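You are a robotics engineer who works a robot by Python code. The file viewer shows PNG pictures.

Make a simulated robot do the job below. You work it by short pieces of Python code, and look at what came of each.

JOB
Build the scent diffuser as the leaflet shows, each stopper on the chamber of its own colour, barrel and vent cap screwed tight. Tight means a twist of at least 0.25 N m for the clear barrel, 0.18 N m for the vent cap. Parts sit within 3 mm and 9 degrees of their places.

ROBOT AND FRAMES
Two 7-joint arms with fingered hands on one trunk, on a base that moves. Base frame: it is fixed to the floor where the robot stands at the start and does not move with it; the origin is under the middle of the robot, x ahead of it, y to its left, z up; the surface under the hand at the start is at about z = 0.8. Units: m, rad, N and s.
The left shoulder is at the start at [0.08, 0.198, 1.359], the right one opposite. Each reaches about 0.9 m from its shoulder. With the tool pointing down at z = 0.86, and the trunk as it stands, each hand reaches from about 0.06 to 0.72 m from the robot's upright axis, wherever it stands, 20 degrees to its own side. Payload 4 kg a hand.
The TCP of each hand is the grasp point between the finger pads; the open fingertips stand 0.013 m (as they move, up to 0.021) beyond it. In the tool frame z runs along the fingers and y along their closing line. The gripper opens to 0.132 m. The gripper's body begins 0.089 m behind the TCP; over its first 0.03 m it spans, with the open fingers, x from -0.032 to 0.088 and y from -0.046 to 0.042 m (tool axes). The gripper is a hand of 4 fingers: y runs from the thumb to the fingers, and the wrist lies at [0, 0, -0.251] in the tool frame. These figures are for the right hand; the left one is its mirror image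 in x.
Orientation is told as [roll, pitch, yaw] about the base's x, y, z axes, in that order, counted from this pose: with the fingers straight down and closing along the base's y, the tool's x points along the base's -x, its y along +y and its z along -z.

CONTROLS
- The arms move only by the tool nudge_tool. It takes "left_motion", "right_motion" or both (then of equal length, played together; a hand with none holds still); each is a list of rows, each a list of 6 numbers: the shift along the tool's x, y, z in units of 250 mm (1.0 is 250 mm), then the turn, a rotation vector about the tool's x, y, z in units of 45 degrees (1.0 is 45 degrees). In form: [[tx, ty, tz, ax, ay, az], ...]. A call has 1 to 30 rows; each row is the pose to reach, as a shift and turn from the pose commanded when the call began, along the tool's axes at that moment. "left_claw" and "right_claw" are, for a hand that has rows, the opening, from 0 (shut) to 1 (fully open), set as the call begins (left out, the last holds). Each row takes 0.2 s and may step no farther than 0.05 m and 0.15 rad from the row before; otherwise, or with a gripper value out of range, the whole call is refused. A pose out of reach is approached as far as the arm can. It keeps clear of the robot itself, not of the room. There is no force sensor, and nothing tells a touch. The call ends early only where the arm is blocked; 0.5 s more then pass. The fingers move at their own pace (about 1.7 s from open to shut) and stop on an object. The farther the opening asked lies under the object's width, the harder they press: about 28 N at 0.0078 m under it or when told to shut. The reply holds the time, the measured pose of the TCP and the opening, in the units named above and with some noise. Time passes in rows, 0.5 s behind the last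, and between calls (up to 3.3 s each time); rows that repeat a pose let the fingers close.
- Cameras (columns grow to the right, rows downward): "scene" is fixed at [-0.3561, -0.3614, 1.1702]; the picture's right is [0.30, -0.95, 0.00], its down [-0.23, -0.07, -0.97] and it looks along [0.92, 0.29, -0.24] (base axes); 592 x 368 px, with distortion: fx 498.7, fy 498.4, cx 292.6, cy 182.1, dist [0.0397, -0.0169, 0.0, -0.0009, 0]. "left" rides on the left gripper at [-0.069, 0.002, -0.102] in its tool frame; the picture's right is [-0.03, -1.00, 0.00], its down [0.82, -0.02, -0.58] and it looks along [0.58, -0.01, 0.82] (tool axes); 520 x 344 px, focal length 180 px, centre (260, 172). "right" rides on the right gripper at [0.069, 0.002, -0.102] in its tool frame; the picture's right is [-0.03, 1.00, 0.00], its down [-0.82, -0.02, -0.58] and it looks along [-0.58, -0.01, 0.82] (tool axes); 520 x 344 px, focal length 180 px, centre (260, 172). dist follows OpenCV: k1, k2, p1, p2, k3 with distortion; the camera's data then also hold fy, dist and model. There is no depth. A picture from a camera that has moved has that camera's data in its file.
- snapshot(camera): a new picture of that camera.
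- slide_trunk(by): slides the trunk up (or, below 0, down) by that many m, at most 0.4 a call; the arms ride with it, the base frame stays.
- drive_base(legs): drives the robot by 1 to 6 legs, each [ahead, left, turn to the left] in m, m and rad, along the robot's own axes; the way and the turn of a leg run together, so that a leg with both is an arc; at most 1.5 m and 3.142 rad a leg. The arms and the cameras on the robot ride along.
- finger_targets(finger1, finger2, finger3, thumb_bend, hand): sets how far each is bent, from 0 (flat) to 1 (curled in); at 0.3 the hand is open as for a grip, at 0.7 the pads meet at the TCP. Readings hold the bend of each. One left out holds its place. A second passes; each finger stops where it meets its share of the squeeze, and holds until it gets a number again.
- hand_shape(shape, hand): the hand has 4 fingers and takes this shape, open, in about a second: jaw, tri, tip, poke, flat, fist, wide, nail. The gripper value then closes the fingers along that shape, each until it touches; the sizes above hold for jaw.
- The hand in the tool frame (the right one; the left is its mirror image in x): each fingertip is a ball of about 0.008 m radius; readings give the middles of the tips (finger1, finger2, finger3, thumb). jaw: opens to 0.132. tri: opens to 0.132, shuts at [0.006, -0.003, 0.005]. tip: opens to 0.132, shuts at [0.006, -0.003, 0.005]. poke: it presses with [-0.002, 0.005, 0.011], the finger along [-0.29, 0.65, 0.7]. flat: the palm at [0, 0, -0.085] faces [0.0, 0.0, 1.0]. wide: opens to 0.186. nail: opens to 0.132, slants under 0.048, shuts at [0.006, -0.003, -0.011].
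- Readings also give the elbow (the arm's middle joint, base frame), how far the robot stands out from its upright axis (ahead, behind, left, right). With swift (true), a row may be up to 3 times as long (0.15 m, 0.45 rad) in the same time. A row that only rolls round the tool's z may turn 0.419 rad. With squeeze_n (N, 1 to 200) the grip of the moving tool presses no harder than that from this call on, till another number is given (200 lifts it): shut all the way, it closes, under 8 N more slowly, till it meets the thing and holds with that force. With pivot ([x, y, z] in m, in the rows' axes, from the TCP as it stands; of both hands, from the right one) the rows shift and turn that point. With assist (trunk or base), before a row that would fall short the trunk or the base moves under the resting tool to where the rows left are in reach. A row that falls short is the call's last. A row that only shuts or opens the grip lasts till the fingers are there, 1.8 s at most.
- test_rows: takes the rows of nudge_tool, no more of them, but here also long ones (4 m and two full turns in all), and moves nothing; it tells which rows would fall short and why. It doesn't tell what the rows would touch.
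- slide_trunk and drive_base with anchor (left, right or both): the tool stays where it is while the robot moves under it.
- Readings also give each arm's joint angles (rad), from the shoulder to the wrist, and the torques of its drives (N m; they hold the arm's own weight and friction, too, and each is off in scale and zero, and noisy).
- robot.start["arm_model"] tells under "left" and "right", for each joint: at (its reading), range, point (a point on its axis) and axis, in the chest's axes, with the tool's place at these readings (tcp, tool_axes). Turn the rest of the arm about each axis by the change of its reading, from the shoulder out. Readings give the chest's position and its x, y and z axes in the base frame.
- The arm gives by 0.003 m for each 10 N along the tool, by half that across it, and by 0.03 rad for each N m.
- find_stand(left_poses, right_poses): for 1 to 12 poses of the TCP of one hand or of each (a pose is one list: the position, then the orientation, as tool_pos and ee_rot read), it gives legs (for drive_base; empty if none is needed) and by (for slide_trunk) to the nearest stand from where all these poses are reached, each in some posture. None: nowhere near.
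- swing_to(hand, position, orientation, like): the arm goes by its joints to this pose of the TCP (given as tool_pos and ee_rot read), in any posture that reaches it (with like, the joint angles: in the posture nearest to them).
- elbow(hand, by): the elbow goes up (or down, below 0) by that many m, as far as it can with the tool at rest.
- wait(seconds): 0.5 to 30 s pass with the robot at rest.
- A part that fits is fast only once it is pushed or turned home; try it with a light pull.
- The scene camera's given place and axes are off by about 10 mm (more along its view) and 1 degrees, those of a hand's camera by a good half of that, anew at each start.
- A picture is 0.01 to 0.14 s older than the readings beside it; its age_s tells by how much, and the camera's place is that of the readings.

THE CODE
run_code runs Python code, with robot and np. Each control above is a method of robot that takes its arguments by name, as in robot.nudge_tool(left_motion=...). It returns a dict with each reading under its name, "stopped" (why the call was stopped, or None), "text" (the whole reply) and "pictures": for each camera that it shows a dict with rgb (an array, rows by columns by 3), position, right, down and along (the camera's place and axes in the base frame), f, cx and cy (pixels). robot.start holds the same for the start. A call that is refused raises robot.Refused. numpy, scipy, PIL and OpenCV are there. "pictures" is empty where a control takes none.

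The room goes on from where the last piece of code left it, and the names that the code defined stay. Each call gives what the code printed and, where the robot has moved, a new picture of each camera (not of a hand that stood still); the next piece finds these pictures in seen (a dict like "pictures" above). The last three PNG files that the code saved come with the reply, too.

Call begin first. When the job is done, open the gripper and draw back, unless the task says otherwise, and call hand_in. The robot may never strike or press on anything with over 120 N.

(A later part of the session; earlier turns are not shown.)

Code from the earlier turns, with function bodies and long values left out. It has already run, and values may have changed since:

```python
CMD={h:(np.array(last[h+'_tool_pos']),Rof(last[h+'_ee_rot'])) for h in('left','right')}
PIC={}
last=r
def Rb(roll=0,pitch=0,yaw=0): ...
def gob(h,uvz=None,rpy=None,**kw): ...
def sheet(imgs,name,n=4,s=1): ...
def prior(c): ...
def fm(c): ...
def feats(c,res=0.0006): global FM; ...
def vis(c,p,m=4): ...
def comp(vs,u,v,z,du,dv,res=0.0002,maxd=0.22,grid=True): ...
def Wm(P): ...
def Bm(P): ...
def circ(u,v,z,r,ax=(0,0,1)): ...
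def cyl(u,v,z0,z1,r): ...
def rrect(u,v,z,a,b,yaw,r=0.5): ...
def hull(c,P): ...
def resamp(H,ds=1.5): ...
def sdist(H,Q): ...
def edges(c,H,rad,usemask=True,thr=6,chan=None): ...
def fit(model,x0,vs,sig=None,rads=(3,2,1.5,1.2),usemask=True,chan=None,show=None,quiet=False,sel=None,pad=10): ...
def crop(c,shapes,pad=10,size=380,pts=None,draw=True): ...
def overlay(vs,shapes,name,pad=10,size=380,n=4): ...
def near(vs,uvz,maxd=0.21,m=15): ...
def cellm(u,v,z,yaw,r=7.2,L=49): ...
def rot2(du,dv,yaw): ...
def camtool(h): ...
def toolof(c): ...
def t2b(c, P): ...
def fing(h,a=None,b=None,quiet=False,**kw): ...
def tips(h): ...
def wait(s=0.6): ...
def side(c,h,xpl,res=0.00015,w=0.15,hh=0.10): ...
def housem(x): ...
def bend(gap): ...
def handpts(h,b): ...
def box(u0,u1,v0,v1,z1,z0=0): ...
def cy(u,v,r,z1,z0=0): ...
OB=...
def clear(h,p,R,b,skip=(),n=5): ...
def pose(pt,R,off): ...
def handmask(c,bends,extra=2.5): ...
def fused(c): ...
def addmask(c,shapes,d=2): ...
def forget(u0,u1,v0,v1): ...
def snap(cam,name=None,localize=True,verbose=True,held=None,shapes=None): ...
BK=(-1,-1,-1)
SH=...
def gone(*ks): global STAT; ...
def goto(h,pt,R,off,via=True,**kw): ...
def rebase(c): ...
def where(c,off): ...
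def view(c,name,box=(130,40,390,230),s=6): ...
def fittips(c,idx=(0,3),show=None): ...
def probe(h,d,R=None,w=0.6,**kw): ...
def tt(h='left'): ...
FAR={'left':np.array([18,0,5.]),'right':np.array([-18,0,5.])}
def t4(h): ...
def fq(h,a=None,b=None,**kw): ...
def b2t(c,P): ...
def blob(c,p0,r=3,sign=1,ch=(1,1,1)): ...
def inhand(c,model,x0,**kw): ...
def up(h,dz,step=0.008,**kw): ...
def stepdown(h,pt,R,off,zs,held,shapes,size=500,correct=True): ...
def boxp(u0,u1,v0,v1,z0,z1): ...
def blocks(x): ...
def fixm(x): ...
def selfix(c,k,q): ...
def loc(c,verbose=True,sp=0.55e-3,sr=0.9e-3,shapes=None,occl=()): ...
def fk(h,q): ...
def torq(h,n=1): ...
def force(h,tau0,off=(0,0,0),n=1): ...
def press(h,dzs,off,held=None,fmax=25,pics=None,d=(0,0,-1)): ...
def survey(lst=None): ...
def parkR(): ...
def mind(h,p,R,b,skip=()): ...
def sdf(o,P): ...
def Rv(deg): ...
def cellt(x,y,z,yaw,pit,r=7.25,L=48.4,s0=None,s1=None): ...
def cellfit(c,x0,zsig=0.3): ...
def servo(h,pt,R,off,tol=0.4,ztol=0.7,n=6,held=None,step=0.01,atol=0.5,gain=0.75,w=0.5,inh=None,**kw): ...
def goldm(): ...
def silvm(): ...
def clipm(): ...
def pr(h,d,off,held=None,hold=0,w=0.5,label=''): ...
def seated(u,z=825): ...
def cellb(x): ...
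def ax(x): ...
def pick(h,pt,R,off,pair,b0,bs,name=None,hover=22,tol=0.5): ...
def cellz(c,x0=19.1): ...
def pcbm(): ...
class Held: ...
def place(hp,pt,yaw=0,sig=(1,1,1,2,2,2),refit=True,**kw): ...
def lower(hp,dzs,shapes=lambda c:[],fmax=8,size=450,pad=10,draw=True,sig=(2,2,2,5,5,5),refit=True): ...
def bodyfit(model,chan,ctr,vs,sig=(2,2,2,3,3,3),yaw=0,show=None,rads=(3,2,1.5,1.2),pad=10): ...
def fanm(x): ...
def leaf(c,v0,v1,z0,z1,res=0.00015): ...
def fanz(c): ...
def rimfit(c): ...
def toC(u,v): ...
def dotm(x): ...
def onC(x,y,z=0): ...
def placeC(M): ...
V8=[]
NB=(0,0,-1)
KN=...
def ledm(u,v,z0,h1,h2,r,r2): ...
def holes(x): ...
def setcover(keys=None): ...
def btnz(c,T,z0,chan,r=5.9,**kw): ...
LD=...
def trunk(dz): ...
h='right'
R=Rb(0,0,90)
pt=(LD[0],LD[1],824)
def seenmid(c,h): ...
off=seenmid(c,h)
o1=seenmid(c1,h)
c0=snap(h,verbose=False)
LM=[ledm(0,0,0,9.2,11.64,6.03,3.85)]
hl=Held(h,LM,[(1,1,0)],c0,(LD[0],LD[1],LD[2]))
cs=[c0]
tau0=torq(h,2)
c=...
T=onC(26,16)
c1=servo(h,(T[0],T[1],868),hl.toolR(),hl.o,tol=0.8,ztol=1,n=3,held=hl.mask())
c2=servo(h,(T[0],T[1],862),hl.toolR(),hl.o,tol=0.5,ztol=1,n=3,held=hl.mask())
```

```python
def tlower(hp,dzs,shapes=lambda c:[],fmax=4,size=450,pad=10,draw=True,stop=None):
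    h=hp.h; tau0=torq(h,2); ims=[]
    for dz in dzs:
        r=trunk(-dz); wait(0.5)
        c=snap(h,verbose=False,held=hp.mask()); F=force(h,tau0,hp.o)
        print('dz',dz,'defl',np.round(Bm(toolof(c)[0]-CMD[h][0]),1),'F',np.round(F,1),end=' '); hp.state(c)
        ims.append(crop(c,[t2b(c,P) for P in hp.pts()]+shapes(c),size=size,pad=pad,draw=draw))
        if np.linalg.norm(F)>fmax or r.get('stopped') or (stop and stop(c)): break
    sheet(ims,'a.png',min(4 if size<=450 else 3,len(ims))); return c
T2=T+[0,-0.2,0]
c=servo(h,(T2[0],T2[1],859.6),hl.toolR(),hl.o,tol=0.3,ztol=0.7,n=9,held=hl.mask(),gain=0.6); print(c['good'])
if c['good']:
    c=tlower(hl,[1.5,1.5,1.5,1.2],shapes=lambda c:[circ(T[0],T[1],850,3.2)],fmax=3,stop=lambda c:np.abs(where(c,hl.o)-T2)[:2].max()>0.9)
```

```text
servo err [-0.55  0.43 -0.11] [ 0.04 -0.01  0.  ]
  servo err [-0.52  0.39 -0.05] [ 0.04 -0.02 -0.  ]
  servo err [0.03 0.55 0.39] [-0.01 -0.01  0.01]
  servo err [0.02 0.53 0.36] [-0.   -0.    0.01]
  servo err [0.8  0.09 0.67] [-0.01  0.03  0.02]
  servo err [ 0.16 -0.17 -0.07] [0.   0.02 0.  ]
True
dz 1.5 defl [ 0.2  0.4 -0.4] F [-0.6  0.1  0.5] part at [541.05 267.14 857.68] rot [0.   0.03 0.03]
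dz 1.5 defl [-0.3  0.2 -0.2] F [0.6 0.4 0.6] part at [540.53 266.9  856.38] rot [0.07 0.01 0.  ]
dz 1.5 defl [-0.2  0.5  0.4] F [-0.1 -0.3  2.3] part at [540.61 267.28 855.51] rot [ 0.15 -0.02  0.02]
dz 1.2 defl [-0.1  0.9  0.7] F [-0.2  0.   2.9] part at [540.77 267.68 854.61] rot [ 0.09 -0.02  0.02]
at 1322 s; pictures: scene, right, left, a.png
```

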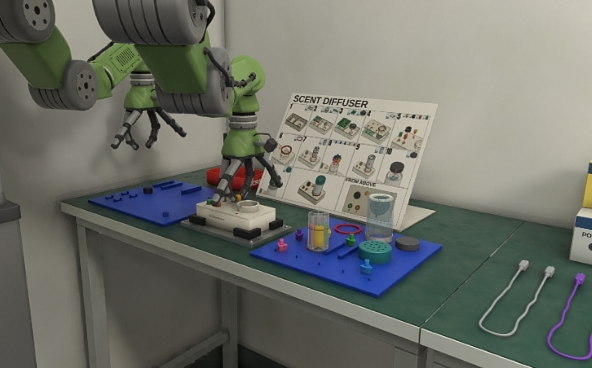

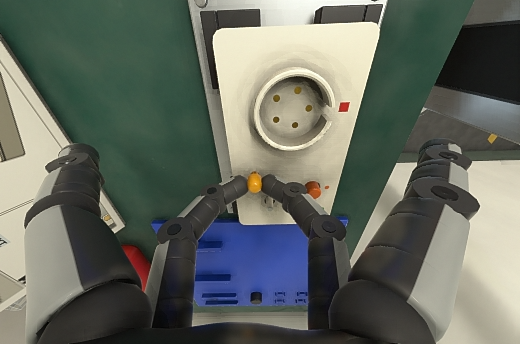

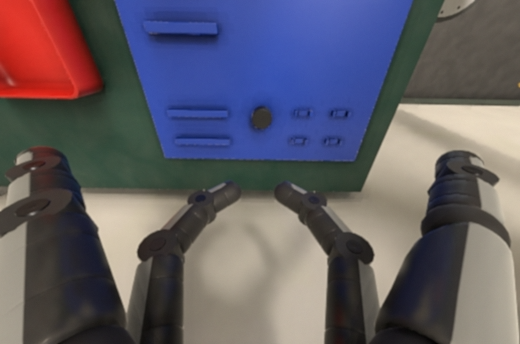

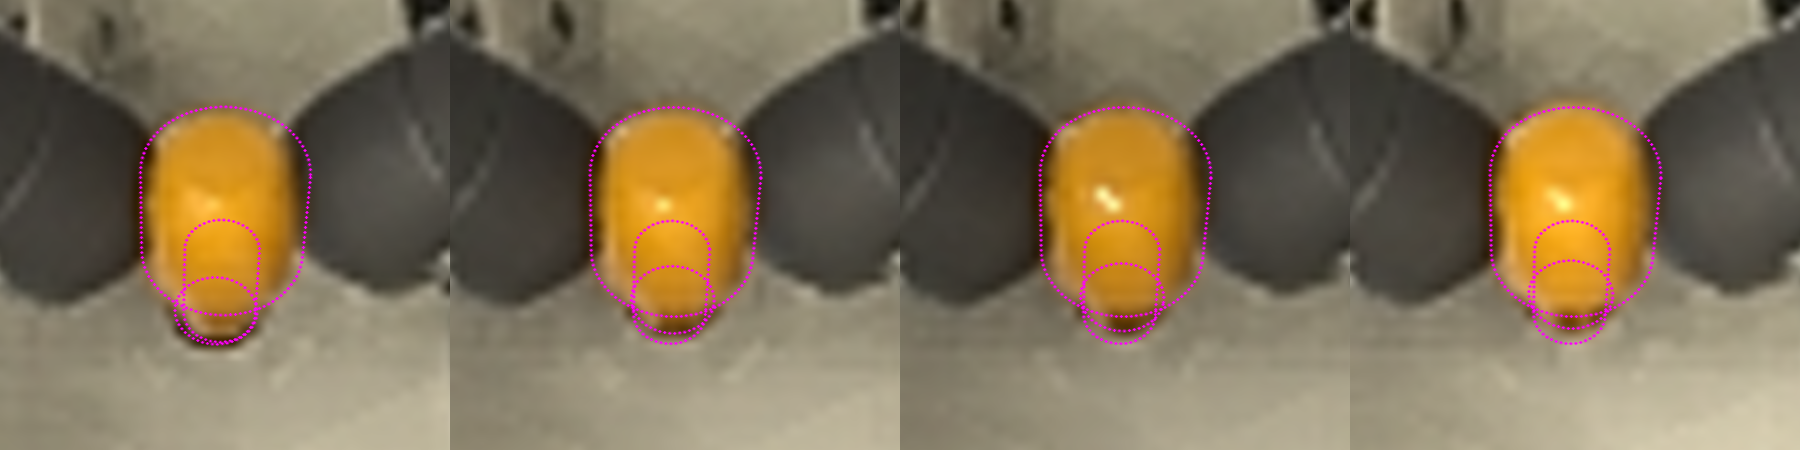

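```python
trunk(0.6)
fq(h,b=0.668); c1=snap(h,verbose=False); fq(h,b=0.655); c2=snap(h,verbose=False); fq(h,b=0.64)
up(h,20,0.004); wait(0.5); c=snap(h)
sheet([crop(cc,[ledm(T[0],T[1],850,9.2,11.64,6.03,3.85)],size=600,pad=15) for cc in (c1,c2,c)],'a.png',3)
```

```text
[0.0, 0.66, 0.66, 0.3] [[17.9, 103.8, -12.5], [-17.7, 15.2, 5.0], [-17.3, -14.9, 4.4], [17.6, -98.7, -9.8]] gaps near 186.5 far 14.1
    [0.0, 0.65, 0.65, 0.3] [[17.9, 103.8, -12.5], [-18.6, 16.1, 4.5], [-18.2, -16.3, 6.1], [17.6, -98.7, -9.8]] gaps near 186.5 far 16.4
    [0.0, 0.64, 0.64, 0.3] [[17.9, 103.8, -12.5], [-18.2, 18.9, 5.1], [-18.0, -17.4, 5.7], [17.6, -98.7, -9.8]] gaps near 186.5 far 20.3
loc right pts 0 / 2 edges 728 / 845 shift [0.2 0.3 0.2] [-0.6  0.3  0.5]
at 1328 s; pictures: scene, right, a.png
```

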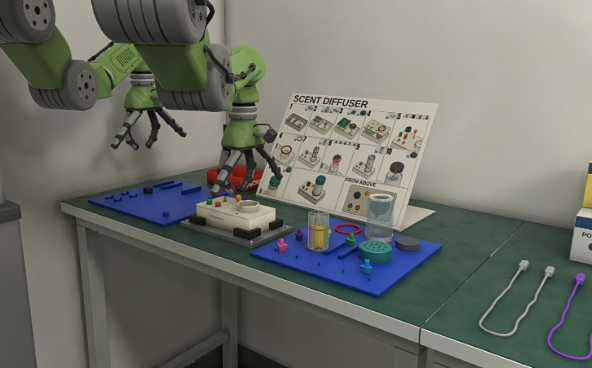

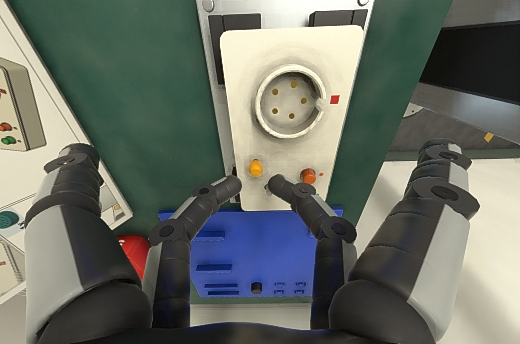

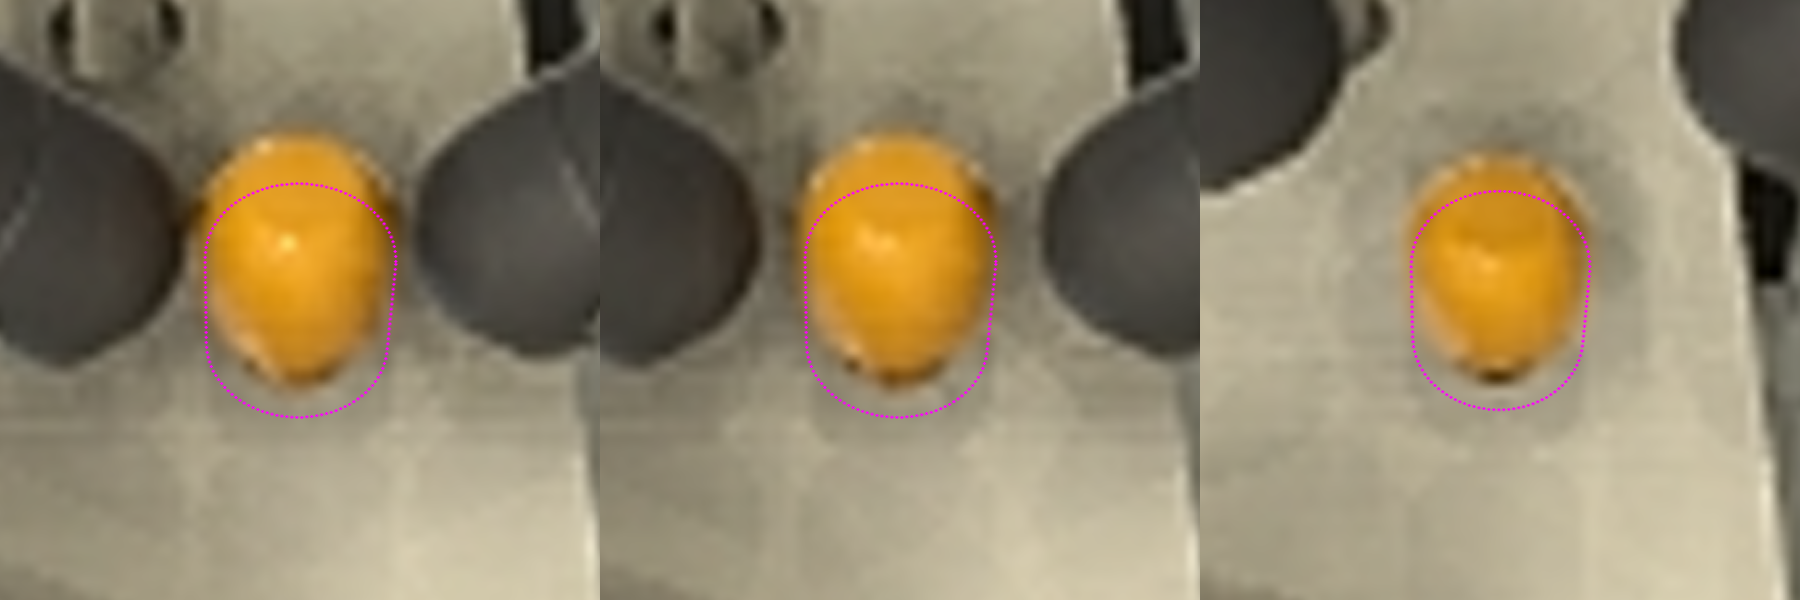

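```python
for b in (0.67,0.69,0.708): fq(h,b=b)
c=snap(h,verbose=False); t=c['tips']; off=np.array([-18,(t[1,1]+t[2,1])/2+0.4,5.]); print(off)
R=Rb(0,0,90)
c=servo(h,(T[0],T[1]-0.2,876),R,off,tol=0.4,ztol=1,n=6,gain=0.6)
def tpress(h,dzs,off,fmax=12,pics=None,held=None):
    tau0=torq(h,2); ims=[]; tot=0
    for dz in dzs:
        r=trunk(-dz); tot+=dz; wait(0.5)
        c=snap(h,verbose=False,held=held); F=force(h,tau0,off)
        print('dz',round(tot,1),'pt',np.round(where(c,off),1),'defl',np.round(Bm(toolof(c)[0]-CMD[h][0]),1),'F',np.round(F,0),'tips',np.round(c['tips'][:,1:],0).tolist())
        if pics: ims.append(crop(c,pics(c),size=450))
        if np.linalg.norm(F)>fmax or r.get('stopped'): break
    if pics: sheet(ims,'a.png',min(4,len(ims)))
    return c,tot
c,tot=tpress(h,[2,2,2,2,2,2,2],off,fmax=11,pics=lambda c:[ledm(T[0],T[1],850,9.2,11.64,6.03,3.85)])
```

```text
[0.0, 0.67, 0.67, 0.3] [[17.9, 103.8, -12.5], [-18.5, 12.6, 5.7], [-17.7, -13.1, 5.8], [17.6, -98.7, -9.8]] gaps near 186.5 far 9.7
    [0.0, 0.69, 0.69, 0.31] [[17.9, 103.8, -12.5], [-17.7, 9.5, 4.7], [-18.3, -9.6, 4.9], [17.6, -98.7, -9.8]] gaps near 186.5 far 3.1
    [0.0, 0.7, 0.7, 0.31] [[17.9, 103.8, -12.5], [-18.5, 7.8, 5.1], [-17.8, -7.3, 5.2], [17.6, -98.7, -9.8]] gaps near 186.5 far -0.9
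[-18.     0.65   5.  ]
  servo err [-0.27  1.09 -0.55] [-0.27 -0.11 -0.32]
  servo err [-0.24  0.03 -0.3 ] [-0.25 -0.1  -0.3 ]
dz 2 pt [540.6 267.2 874. ] defl [-0.1  0.3  0.3] F [0. 0. 0.] tips [[104.0, -12.0], [8.0, 5.0], [-7.0, 5.0], [-99.0, -10.0]]
dz 4 pt [541.1 266.9 872.2] defl [0.4 0.1 0.4] F [0. 0. 1.] tips [[104.0, -12.0], [8.0, 5.0], [-7.0, 5.0], [-99.0, -10.0]]
dz 6 pt [540.9 266.7 871.3] defl [ 0.2 -0.1  1.5] F [0. 0. 3.] tips [[104.0, -12.0], [7.0, 4.0], [-8.0, 6.0], [-99.0, -10.0]]
dz 8 pt [541.4 267.1 870.3] defl [0.6 0.3 2.5] F [-0. -0.  7.] tips [[104.0, -12.0], [8.0, 6.0], [-8.0, 6.0], [-99.0, -10.0]]
dz 10 pt [541.1 267.5 867.9] defl [0.3 0.7 2. ] F [0. 0. 4.] tips [[104.0, -12.0], [8.0, 4.0], [-10.0, 5.0], [-99.0, -10.0]]
dz 12 pt [541.2 267.6 866.5] defl [0.4 0.7 2.7] F [-1.  0.  7.] tips [[104.0, -12.0], [9.0, 6.0], [-8.0, 6.0], [-99.0, -10.0]]
dz 14 pt [541.2 267.8 864.9] defl [0.4 1.  3. ] F [-0.  1.  7.] tips [[104.0, -12.0], [9.0, 6.0], [-8.0, 6.0], [-99.0, -10.0]]
at 1342 s; pictures: scene, right, left, a.png
```

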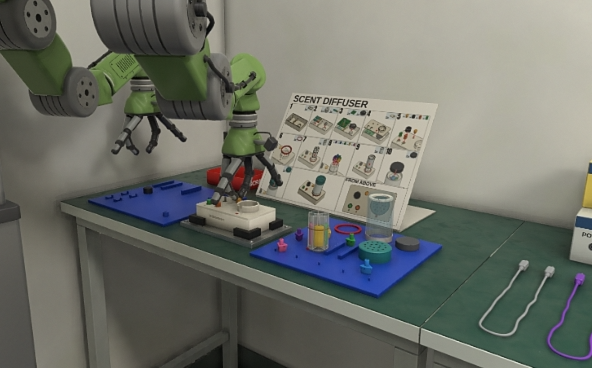

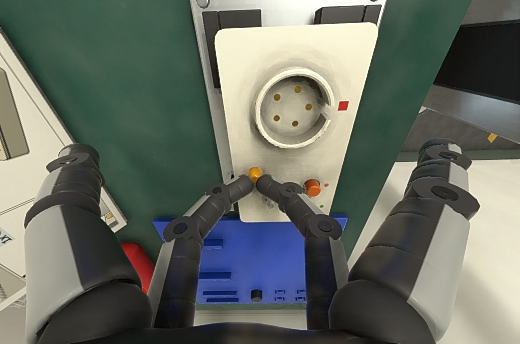

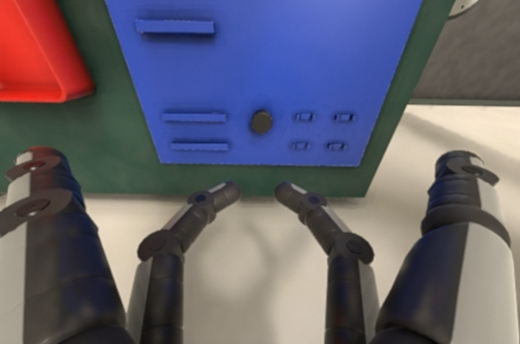

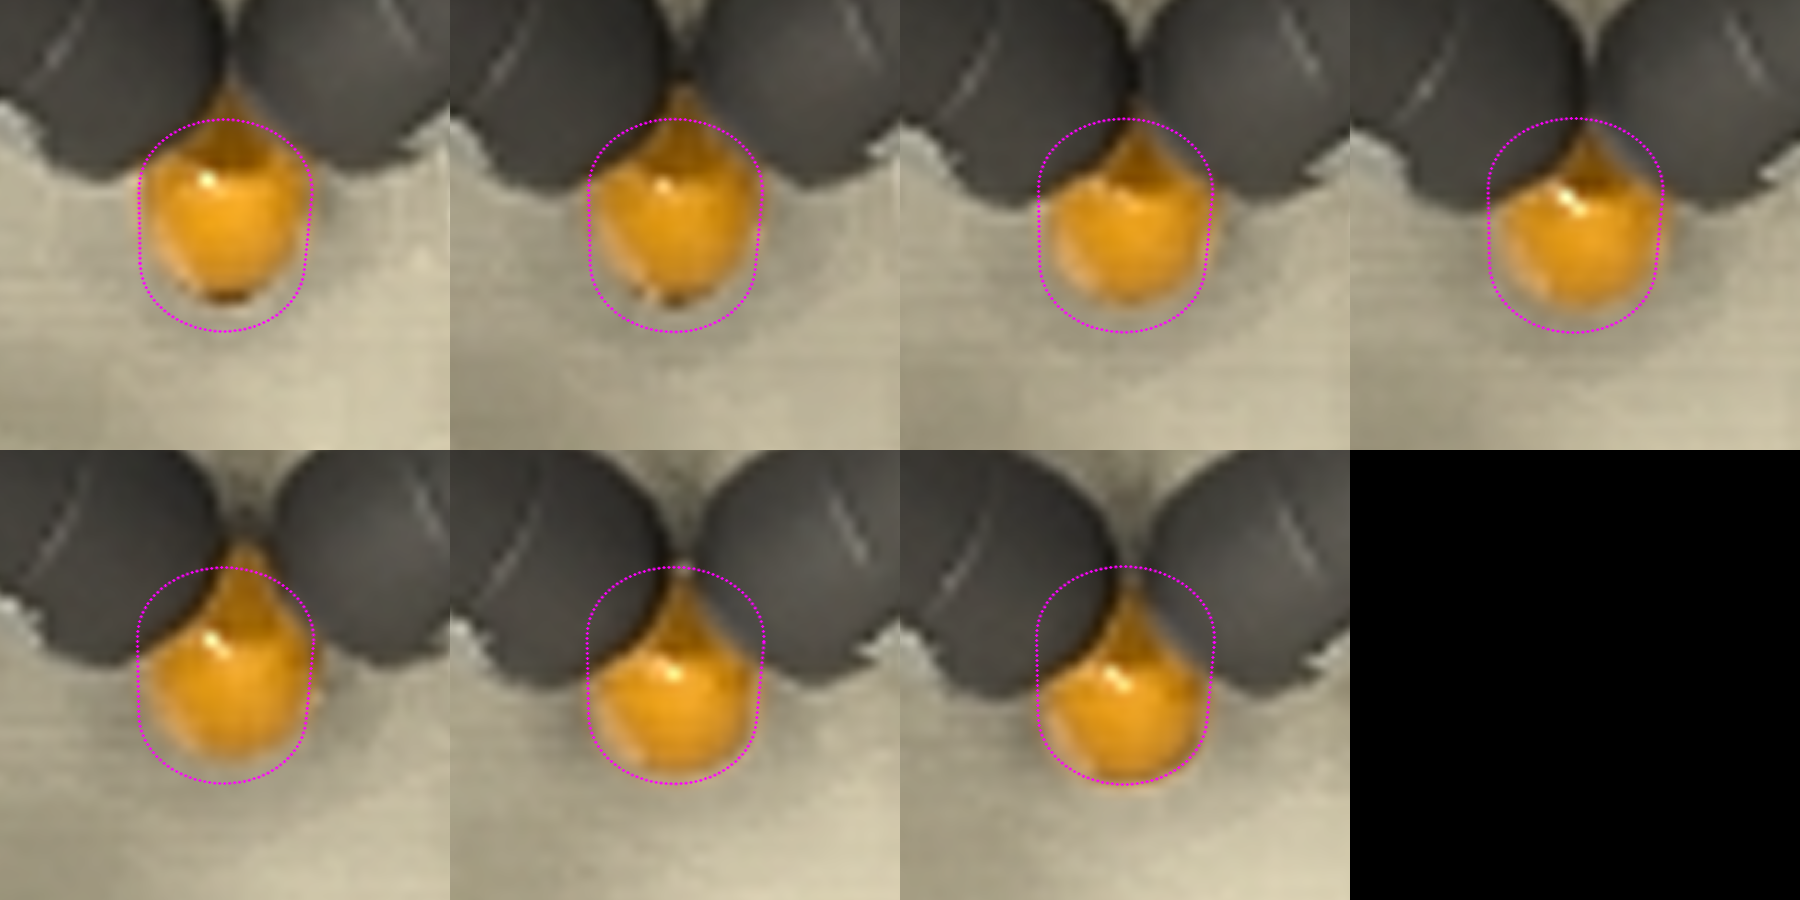

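```python
c,t2=tpress(h,[1.5,1.5,1.5],off,fmax=6,pics=lambda c:[ledm(T[0],T[1],850,9.2,11.64,6.03,3.85)])
trunk(tot+t2); up(h,25,0.01); wait(0.5); c=snap(h)
overlay([c],[ledm(T[0],T[1],850,9.2,11.64,6.03,3.85),cyl(*onC(-22,57)[:2],850,858.3,6),cyl(*onC(-22,31)[:2],850,858.3,6)],'b.png',pad=15)
print(last['trunk travel left (down, up)'])
```

```text
dz 1.5 pt [541.4 267.9 864.4] defl [0.6 1.1 4. ] F [-1. -0.  3.] tips [[104.0, -12.0], [9.0, 6.0], [-8.0, 6.0], [-99.0, -10.0]]
dz 3.0 pt [541.6 268.1 864.2] defl [0.8 1.2 5.3] F [-1. -0.  4.] tips [[104.0, -12.0], [9.0, 6.0], [-8.0, 6.0], [-99.0, -10.0]]
dz 4.5 pt [541.  268.4 863. ] defl [0.3 1.6 5.5] F [-2. -1.  6.] tips [[104.0, -12.0], [9.0, 5.0], [-8.0, 5.0], [-99.0, -10.0]]
loc right pts 11 / 11 edges 760 / 867 shift [ 0.1 -0.3  0.5] [-0.2 -1.4 -0.4]
[-0.804, 0.036]
at 1349 s; pictures: scene, right, left, a.png, b.png
```

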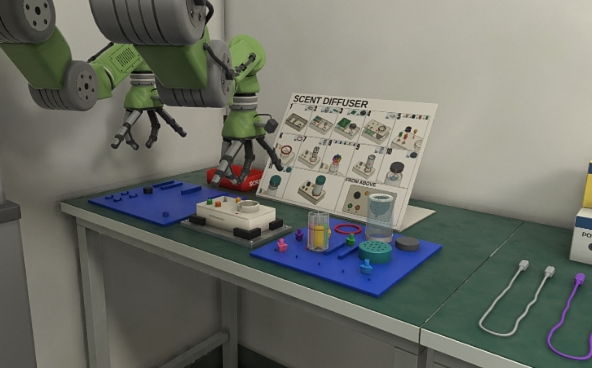

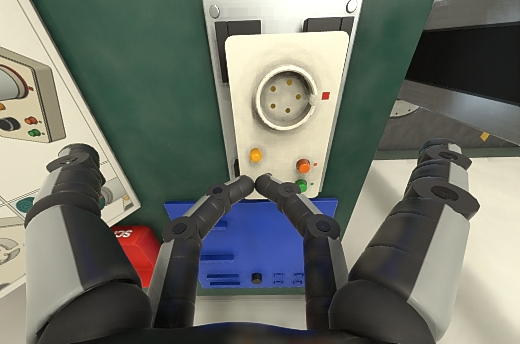

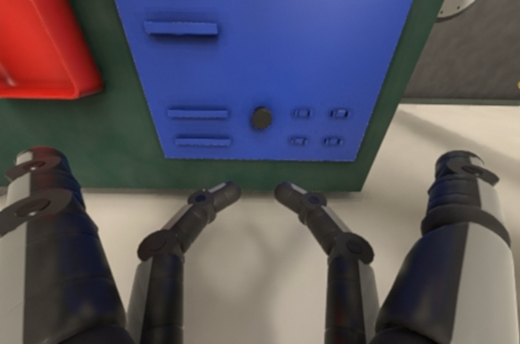

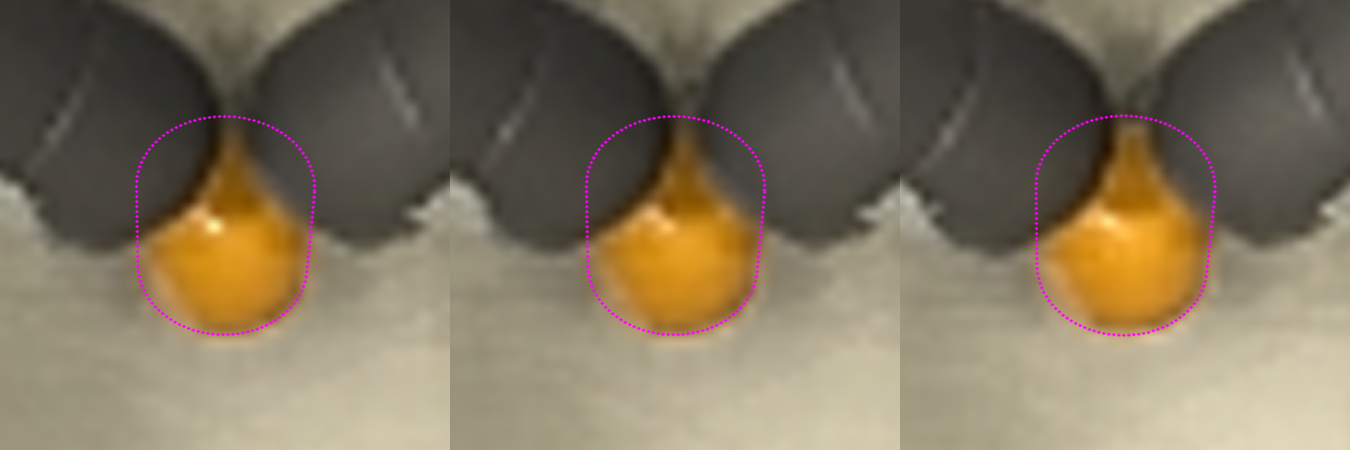

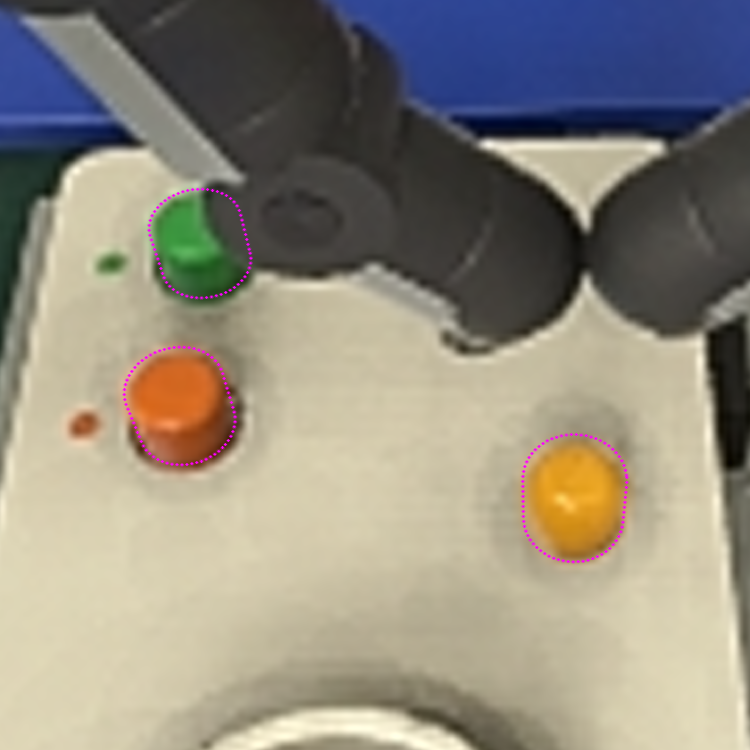

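```python
OB['ledb']=cy(T[0],T[1],6,862)
up(h,40,0.02); fing(h,0.3,0.3,quiet=True)
gob(h,(0.53,0.15,0.97),(0,0,30),quiet=True); gob(h,(0.52,-0.03,1.0),(0,0,0),quiet=True)
h='left'; off=FAR[h]; R=Rb(0,0,270); pt=(KN[0],KN[1],818.9)
print(mind(h,*pose(pt,R,off),[0,0.6,0.6,0],skip=('knob',)))
fq(h,b=0.6)
goto(h,(pt[0],pt[1],860),R,off,step=0.02)
c=servo(h,(pt[0],pt[1],838),R,off,tol=1.0,ztol=1.5,n=3); off=seenmid(c,h); print(off)
c=servo(h,pt,R,off,tol=0.45,ztol=0.5,n=8,gain=0.6,step=0.005); t4(h); PIC['pre']=c
sheet([crop(c,[SH['knob'][0]],size=700,pad=25)],'a.png',1)
```

```text
(-0.4, 'mat', 'f2nail')
    [0.0, 0.6, 0.6, 0.16] [[-18.5, 107.7, -16.0], [18.3, 23.9, 4.7], [18.4, -24.9, 4.7], [-18.6, -103.0, -12.8]] gaps near 194.7 far 32.8
  servo err [ 3.62 -0.04  3.98] [-0.42  0.24  0.33]
  servo err [-0.35  0.54 -1.22] [-0.39  0.19  0.33]
tips seen [[18.0, 24.4, 4.7], [17.9, -25.2, 4.7]]
[18.     -0.3966  5.    ]
  servo err [-2.06  1.06 -0.57] [-0.44  0.22  0.36]
  servo err [-0.41 -0.26  0.4 ] [-0.41  0.18  0.35]
    [0.0, 0.6, 0.6, 0.16] [[-18.5, 107.7, -16.0], [18.3, 23.9, 4.7], [18.4, -24.9, 4.7], [-18.6, -103.0, -12.8]] gaps near 194.7 far 32.8
at 1363 s; pictures: scene, right, left, a.png
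```

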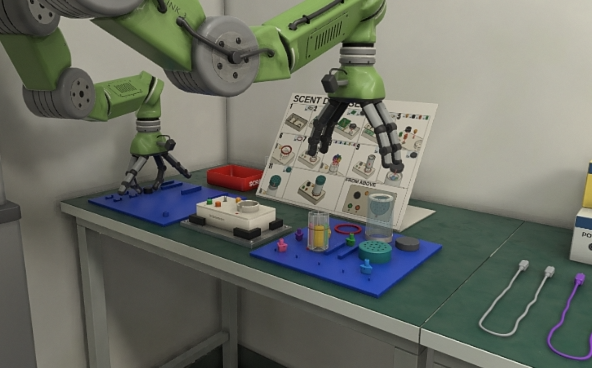

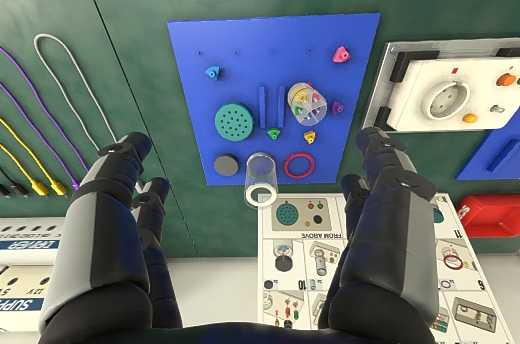

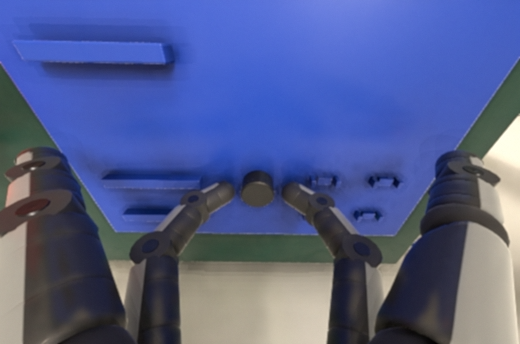

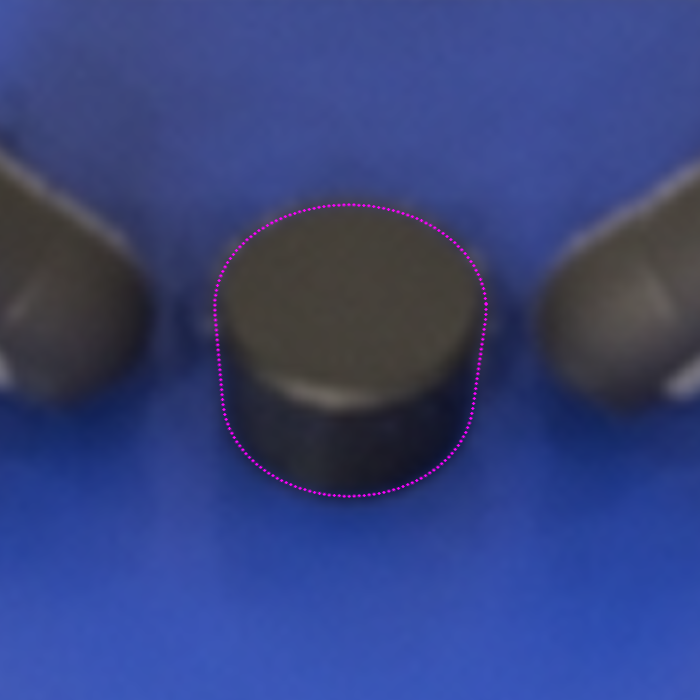

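```python
for b in (0.612,0.622,0.632,0.642,0.652): fq(h,b=b)
c0=snap(h,verbose=False)
KM=[cyl(0,0,0,12.7,11.8)]
hk=Held(h,KM,[NB],c0,(KN[0],KN[1],809)); print(hk.o); hk.update(c0,usemask=False,sig=(.5,.3,.2,1,1,1),apply=False)
gone('knob')
up(h,10,0.003); wait(0.5); c1=snap(h,verbose=False,held=hk.mask()); hk.update(c1,usemask=False,sig=(1,1,1,3,3,3),apply=False); t4(h)
sheet([crop(cc,[t2b(cc,P) for P in hk.pts()],size=700,pad=16) for cc in (c0,c1)],'a.png',2)
```

```text
[0.0, 0.61, 0.61, 0.16] [[-18.5, 107.7, -16.0], [18.1, 22.7, 5.1], [18.2, -23.5, 4.7], [-18.6, -103.0, -12.8]] gaps near 194.7 far 30.2
    [0.0, 0.62, 0.62, 0.17] [[-18.5, 107.7, -16.0], [17.8, 21.1, 4.8], [17.7, -21.6, 5.5], [-18.6, -103.0, -12.8]] gaps near 194.7 far 26.7
    [0.0, 0.63, 0.63, 0.18] [[-18.5, 107.7, -16.0], [18.2, 20.7, 4.6], [17.0, -18.8, 5.2], [-17.6, -104.2, -12.9]] gaps near 195.9 far 23.5
    [0.0, 0.63, 0.64, 0.18] [[-18.5, 107.7, -16.0], [17.5, 18.7, 5.4], [17.9, -17.4, 5.5], [-17.6, -104.2, -12.9]] gaps near 195.9 far 20.1
    [0.0, 0.64, 0.64, 0.19] [[-18.5, 107.7, -16.0], [17.9, 18.1, 5.9], [17.9, -17.4, 5.5], [-18.5, -104.4, -14.3]] gaps near 196.1 far 19.5
[18.3632  0.3843 15.2841]
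fit [-0.05 -0.04  0.05  0.54  0.36 -0.02] n 62 med 0.31
fit [-0.28 -0.24  0.32  2.05  1.12  0.53] n 66 med 0.22
    [0.0, 0.64, 0.64, 0.19] [[-18.5, 107.7, -16.0], [17.9, 18.1, 5.9], [17.9, -17.4, 5.5], [-18.5, -104.4, -14.3]] gaps near 196.1 far 19.5
at 1369 s; pictures: scene, left, a.png
```

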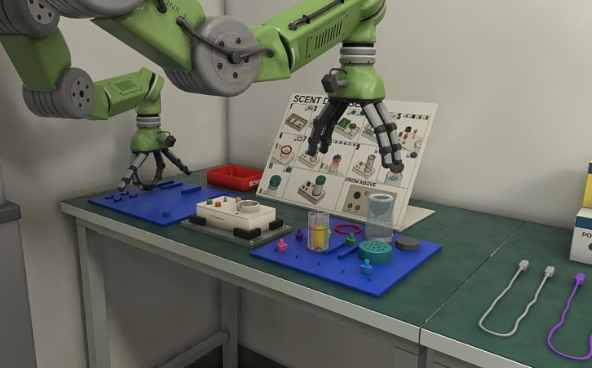

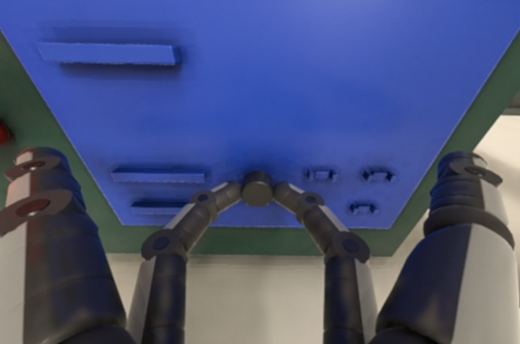

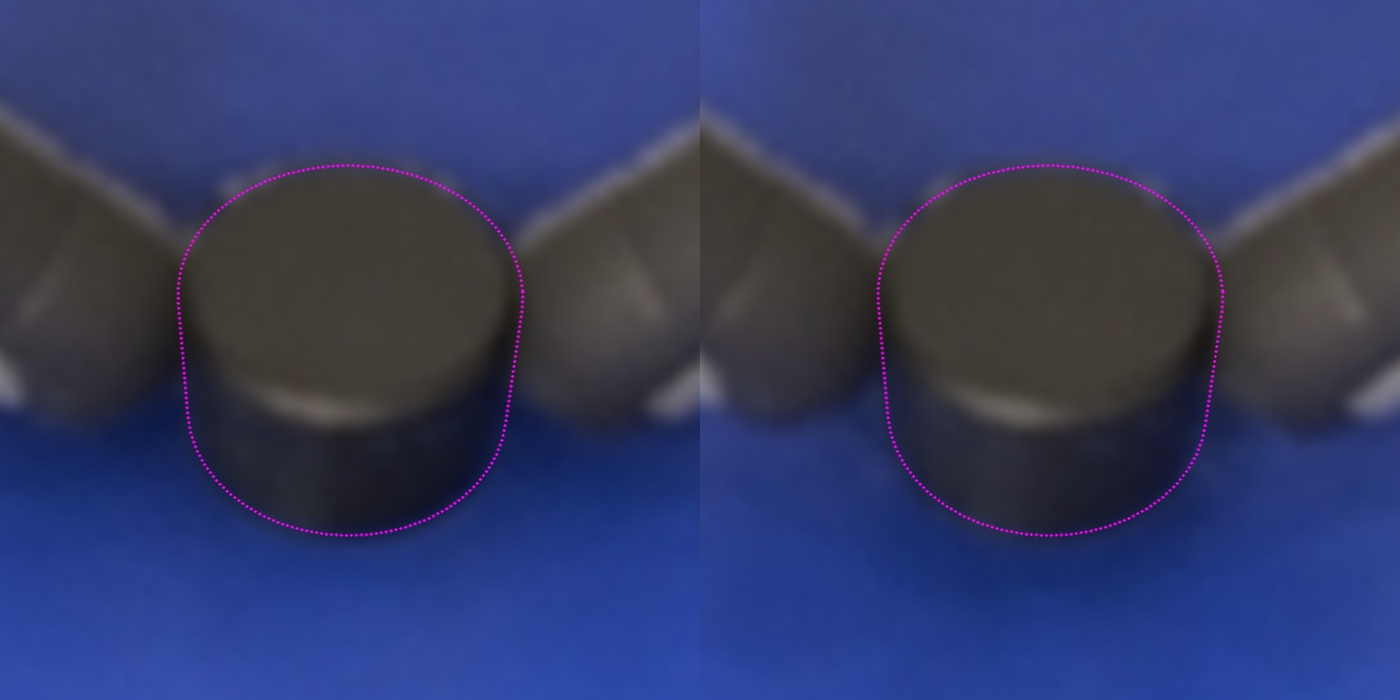

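```python
up(h,70,0.015)
T=onC(14,45); print(T)
xs=fit(lambda x:[cyl(x[0],x[1],850,x[2],x[3])],[T[0],T[1],861.5,3],V8,sig=[1,1,1,0.3],chan=None,show='b.png',pad=8)
goto(h,(T[0],T[1],890),hk.toolR(),hk.o,step=0.025)
print(mind(h,*pose((T[0],T[1],851.5),hk.toolR(),hk.o),[0,0.6,0.6,0],skip=('cov','shaft')))
c1=servo(h,(T[0],T[1],878),hk.toolR(),hk.o,tol=0.8,ztol=1,n=3,held=hk.mask())
c2=servo(h,(T[0],T[1],868),hk.toolR(),hk.o,tol=0.5,ztol=1,n=3,held=hk.mask())
hk.chan=[BK]; hk.update(c2,usemask=False,sig=(1,1,1,3,3,3),apply=False)
sheet([crop(cc,[t2b(cc,P) for P in hk.pts()]+[cyl(T[0],T[1],850,861.5,3),circ(T[0],T[1],850,4.2)],size=700,pad=10,draw=d) for d in (True,False) for cc in (c1,c2)],'a.png',2)
```

```text
[528.5749 295.9347 850.    ]
fit [528.35 294.64 861.28   3.49] n 48 med 0.29
(2.7, 'greenb', 'f3d')
  servo err [-0.22 -0.13  1.71] [-0.4   0.2   0.01]
  servo err [0.19 0.34 0.09] [-0.43  0.19  0.01]
  servo err [ 0.31  0.38 -1.97] [-0.41  0.18  0.13]
  servo err [ 0.84 -0.11  2.06] [-0.45  0.17  0.04]
  servo err [-0.13  0.48 -0.63] [-0.41  0.2   0.02]
fit [-0.32 -0.    0.13  1.5   0.75  0.26] n 62 med 0.18
at 1380 s; pictures: scene, left, b.png, a.png
```

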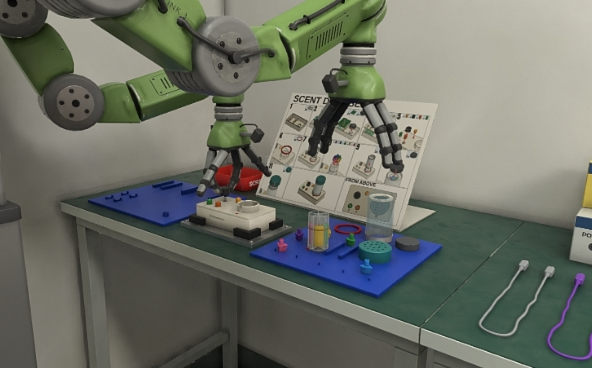

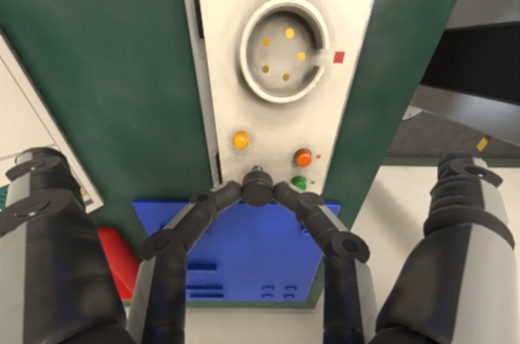

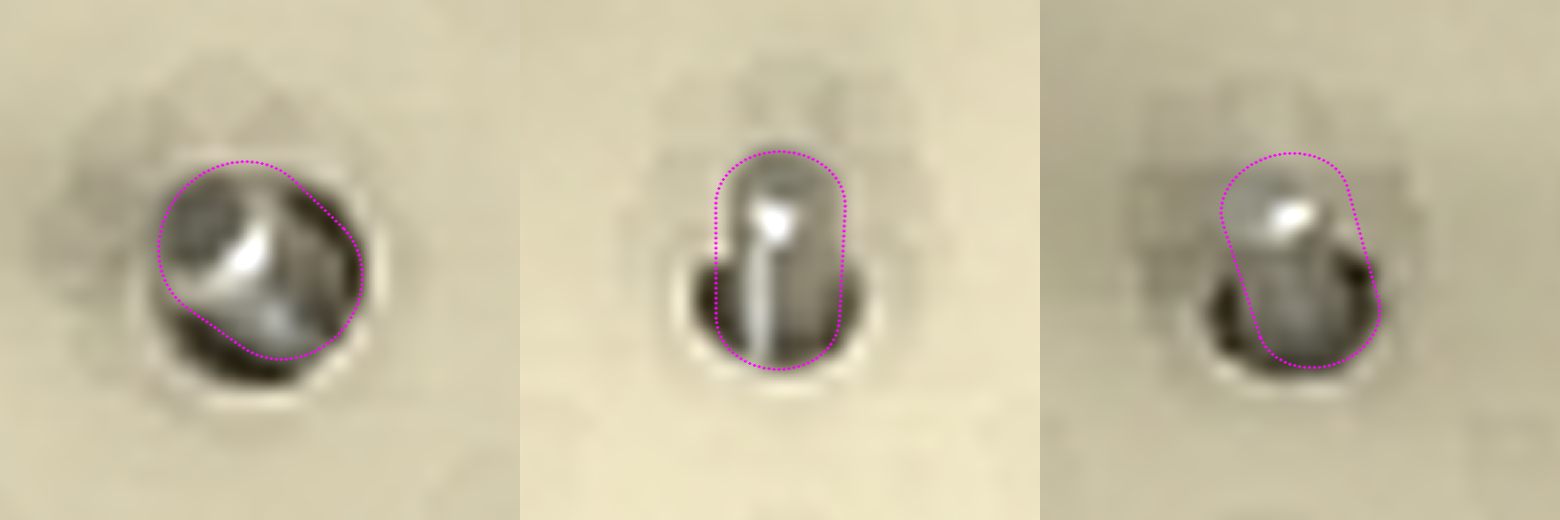

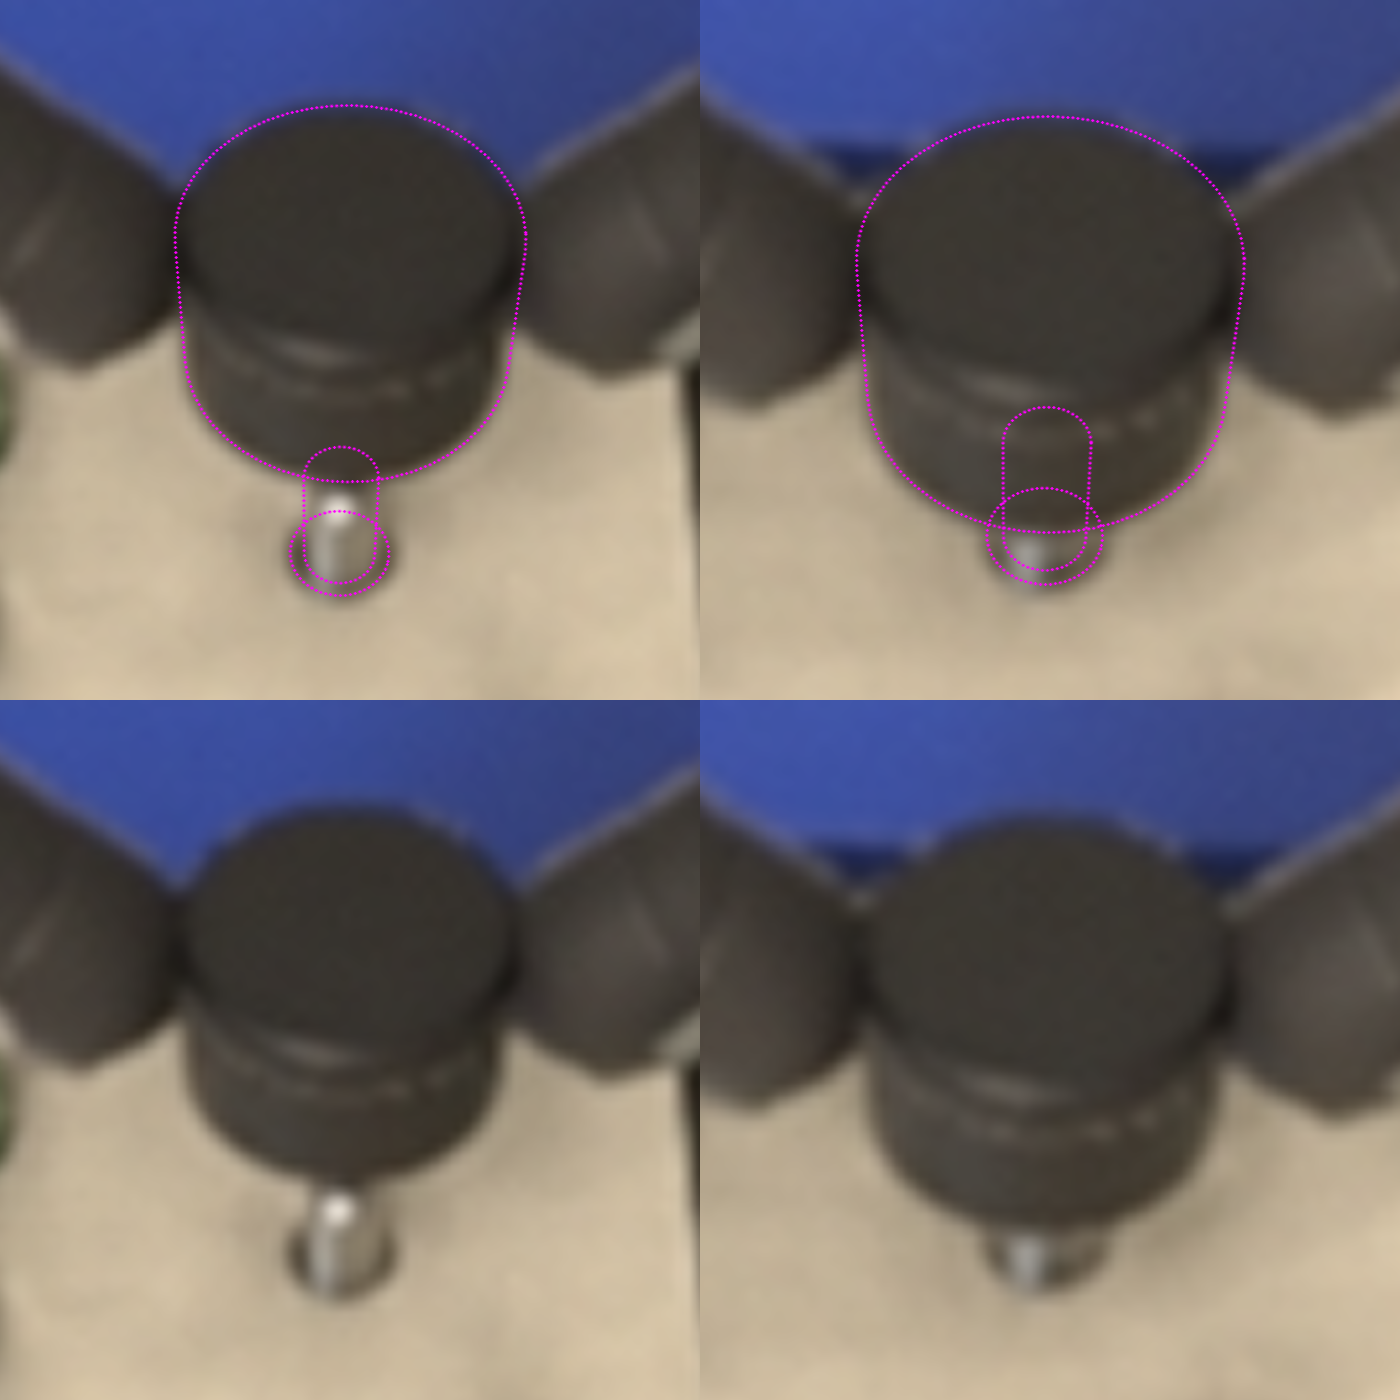

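```python
hk.update(c2,usemask=False,sig=(1,.5,.5,2,1,1),others=())
T2=T+[0,-0.3,0]
c=servo(h,(T2[0],T2[1],863.2),hk.toolR(),hk.o,tol=0.35,ztol=0.8,n=10,held=hk.mask(),gain=0.55); print(c['good'])
c=tlower(hk,[1.5,1.5,1.5,1.5,1.5,1.5,1.5,1.5],shapes=lambda c:[circ(T[0],T[1],850,4.2)],fmax=4.5,stop=lambda c:np.abs(where(c,hk.o)-T2)[:2].max()>1.3)
```

```text
fit [-0.28 -0.    0.06  0.99  0.15 -0.01] n 62 med 0.18
  servo err [ 0.63 -0.27  0.17] [-0.51  0.19  0.05]
  servo err [-0.55  0.9  -0.46] [-0.21 -0.12  0.05]
  servo err [-0.33  0.02 -1.11] [-0.18 -0.09  0.06]
  servo err [-0.35  0.18 -0.54] [-0.18 -0.07  0.02]
  servo err [-0.42  0.25 -0.55] [-0.23 -0.12  0.05]
  servo err [ 0.55 -0.16 -0.6 ] [-0.16 -0.14  0.09]
  servo err [ 0.98 -0.76  0.75] [-0.19 -0.07  0.01]
  servo err [ 0.03 -0.04  0.82] [-0.17 -0.08  0.02]
  servo err [-0.36  0.89  0.53] [-0.12 -0.16  0.02]
  servo err [-0.16 -0.04 -0.28] [-0.23 -0.11  0.03]
True
dz 1.5 defl [-0.5 -0.2 -0. ] F [-0.2 -0.3 -0.4] part at [528.03 295.35 861.46] rot [-0.18 -0.11 -0.01]
dz 1.5 defl [-0.   0.2 -0.7] F [-0.3  0.1 -0.2] part at [528.49 295.81 859.29] rot [-0.13 -0.16  0.03]
dz 1.5 defl [-0.4  0.  -0.5] F [ 0.  -0.   0.1] part at [528.09 295.56 857.96] rot [-0.2  -0.12 -0.01]
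dz 1.5 defl [-0.2  0.5 -0.8] F [-0.3 -0.  -0.1] part at [528.31 296.04 856.26] rot [-0.13 -0.12  0.09]
dz 1.5 defl [-0.3 -0.2 -0.6] F [-0.1  0.2 -0. ] part at [528.18 295.39 854.86] rot [-0.2  -0.17  0.06]
dz 1.5 defl [ 0.   0.2 -0.6] F [-0.3  0.1  0.3] part at [528.55 295.72 853.36] rot [-0.22 -0.11  0.05]
dz 1.5 defl [ 0.1  0.4 -0.3] F [ 0.2 -0.2 -0.7] part at [528.56 295.98 852.26] rot [-0.11 -0.1   0.04]
dz 1.5 defl [-0.4  0.3 -0.1] F [-0.   0.   0.7] part at [528.09 295.84 850.95] rot [-0.16 -0.13  0.07]
at 1400 s; pictures: scene, right, left, a.png
```

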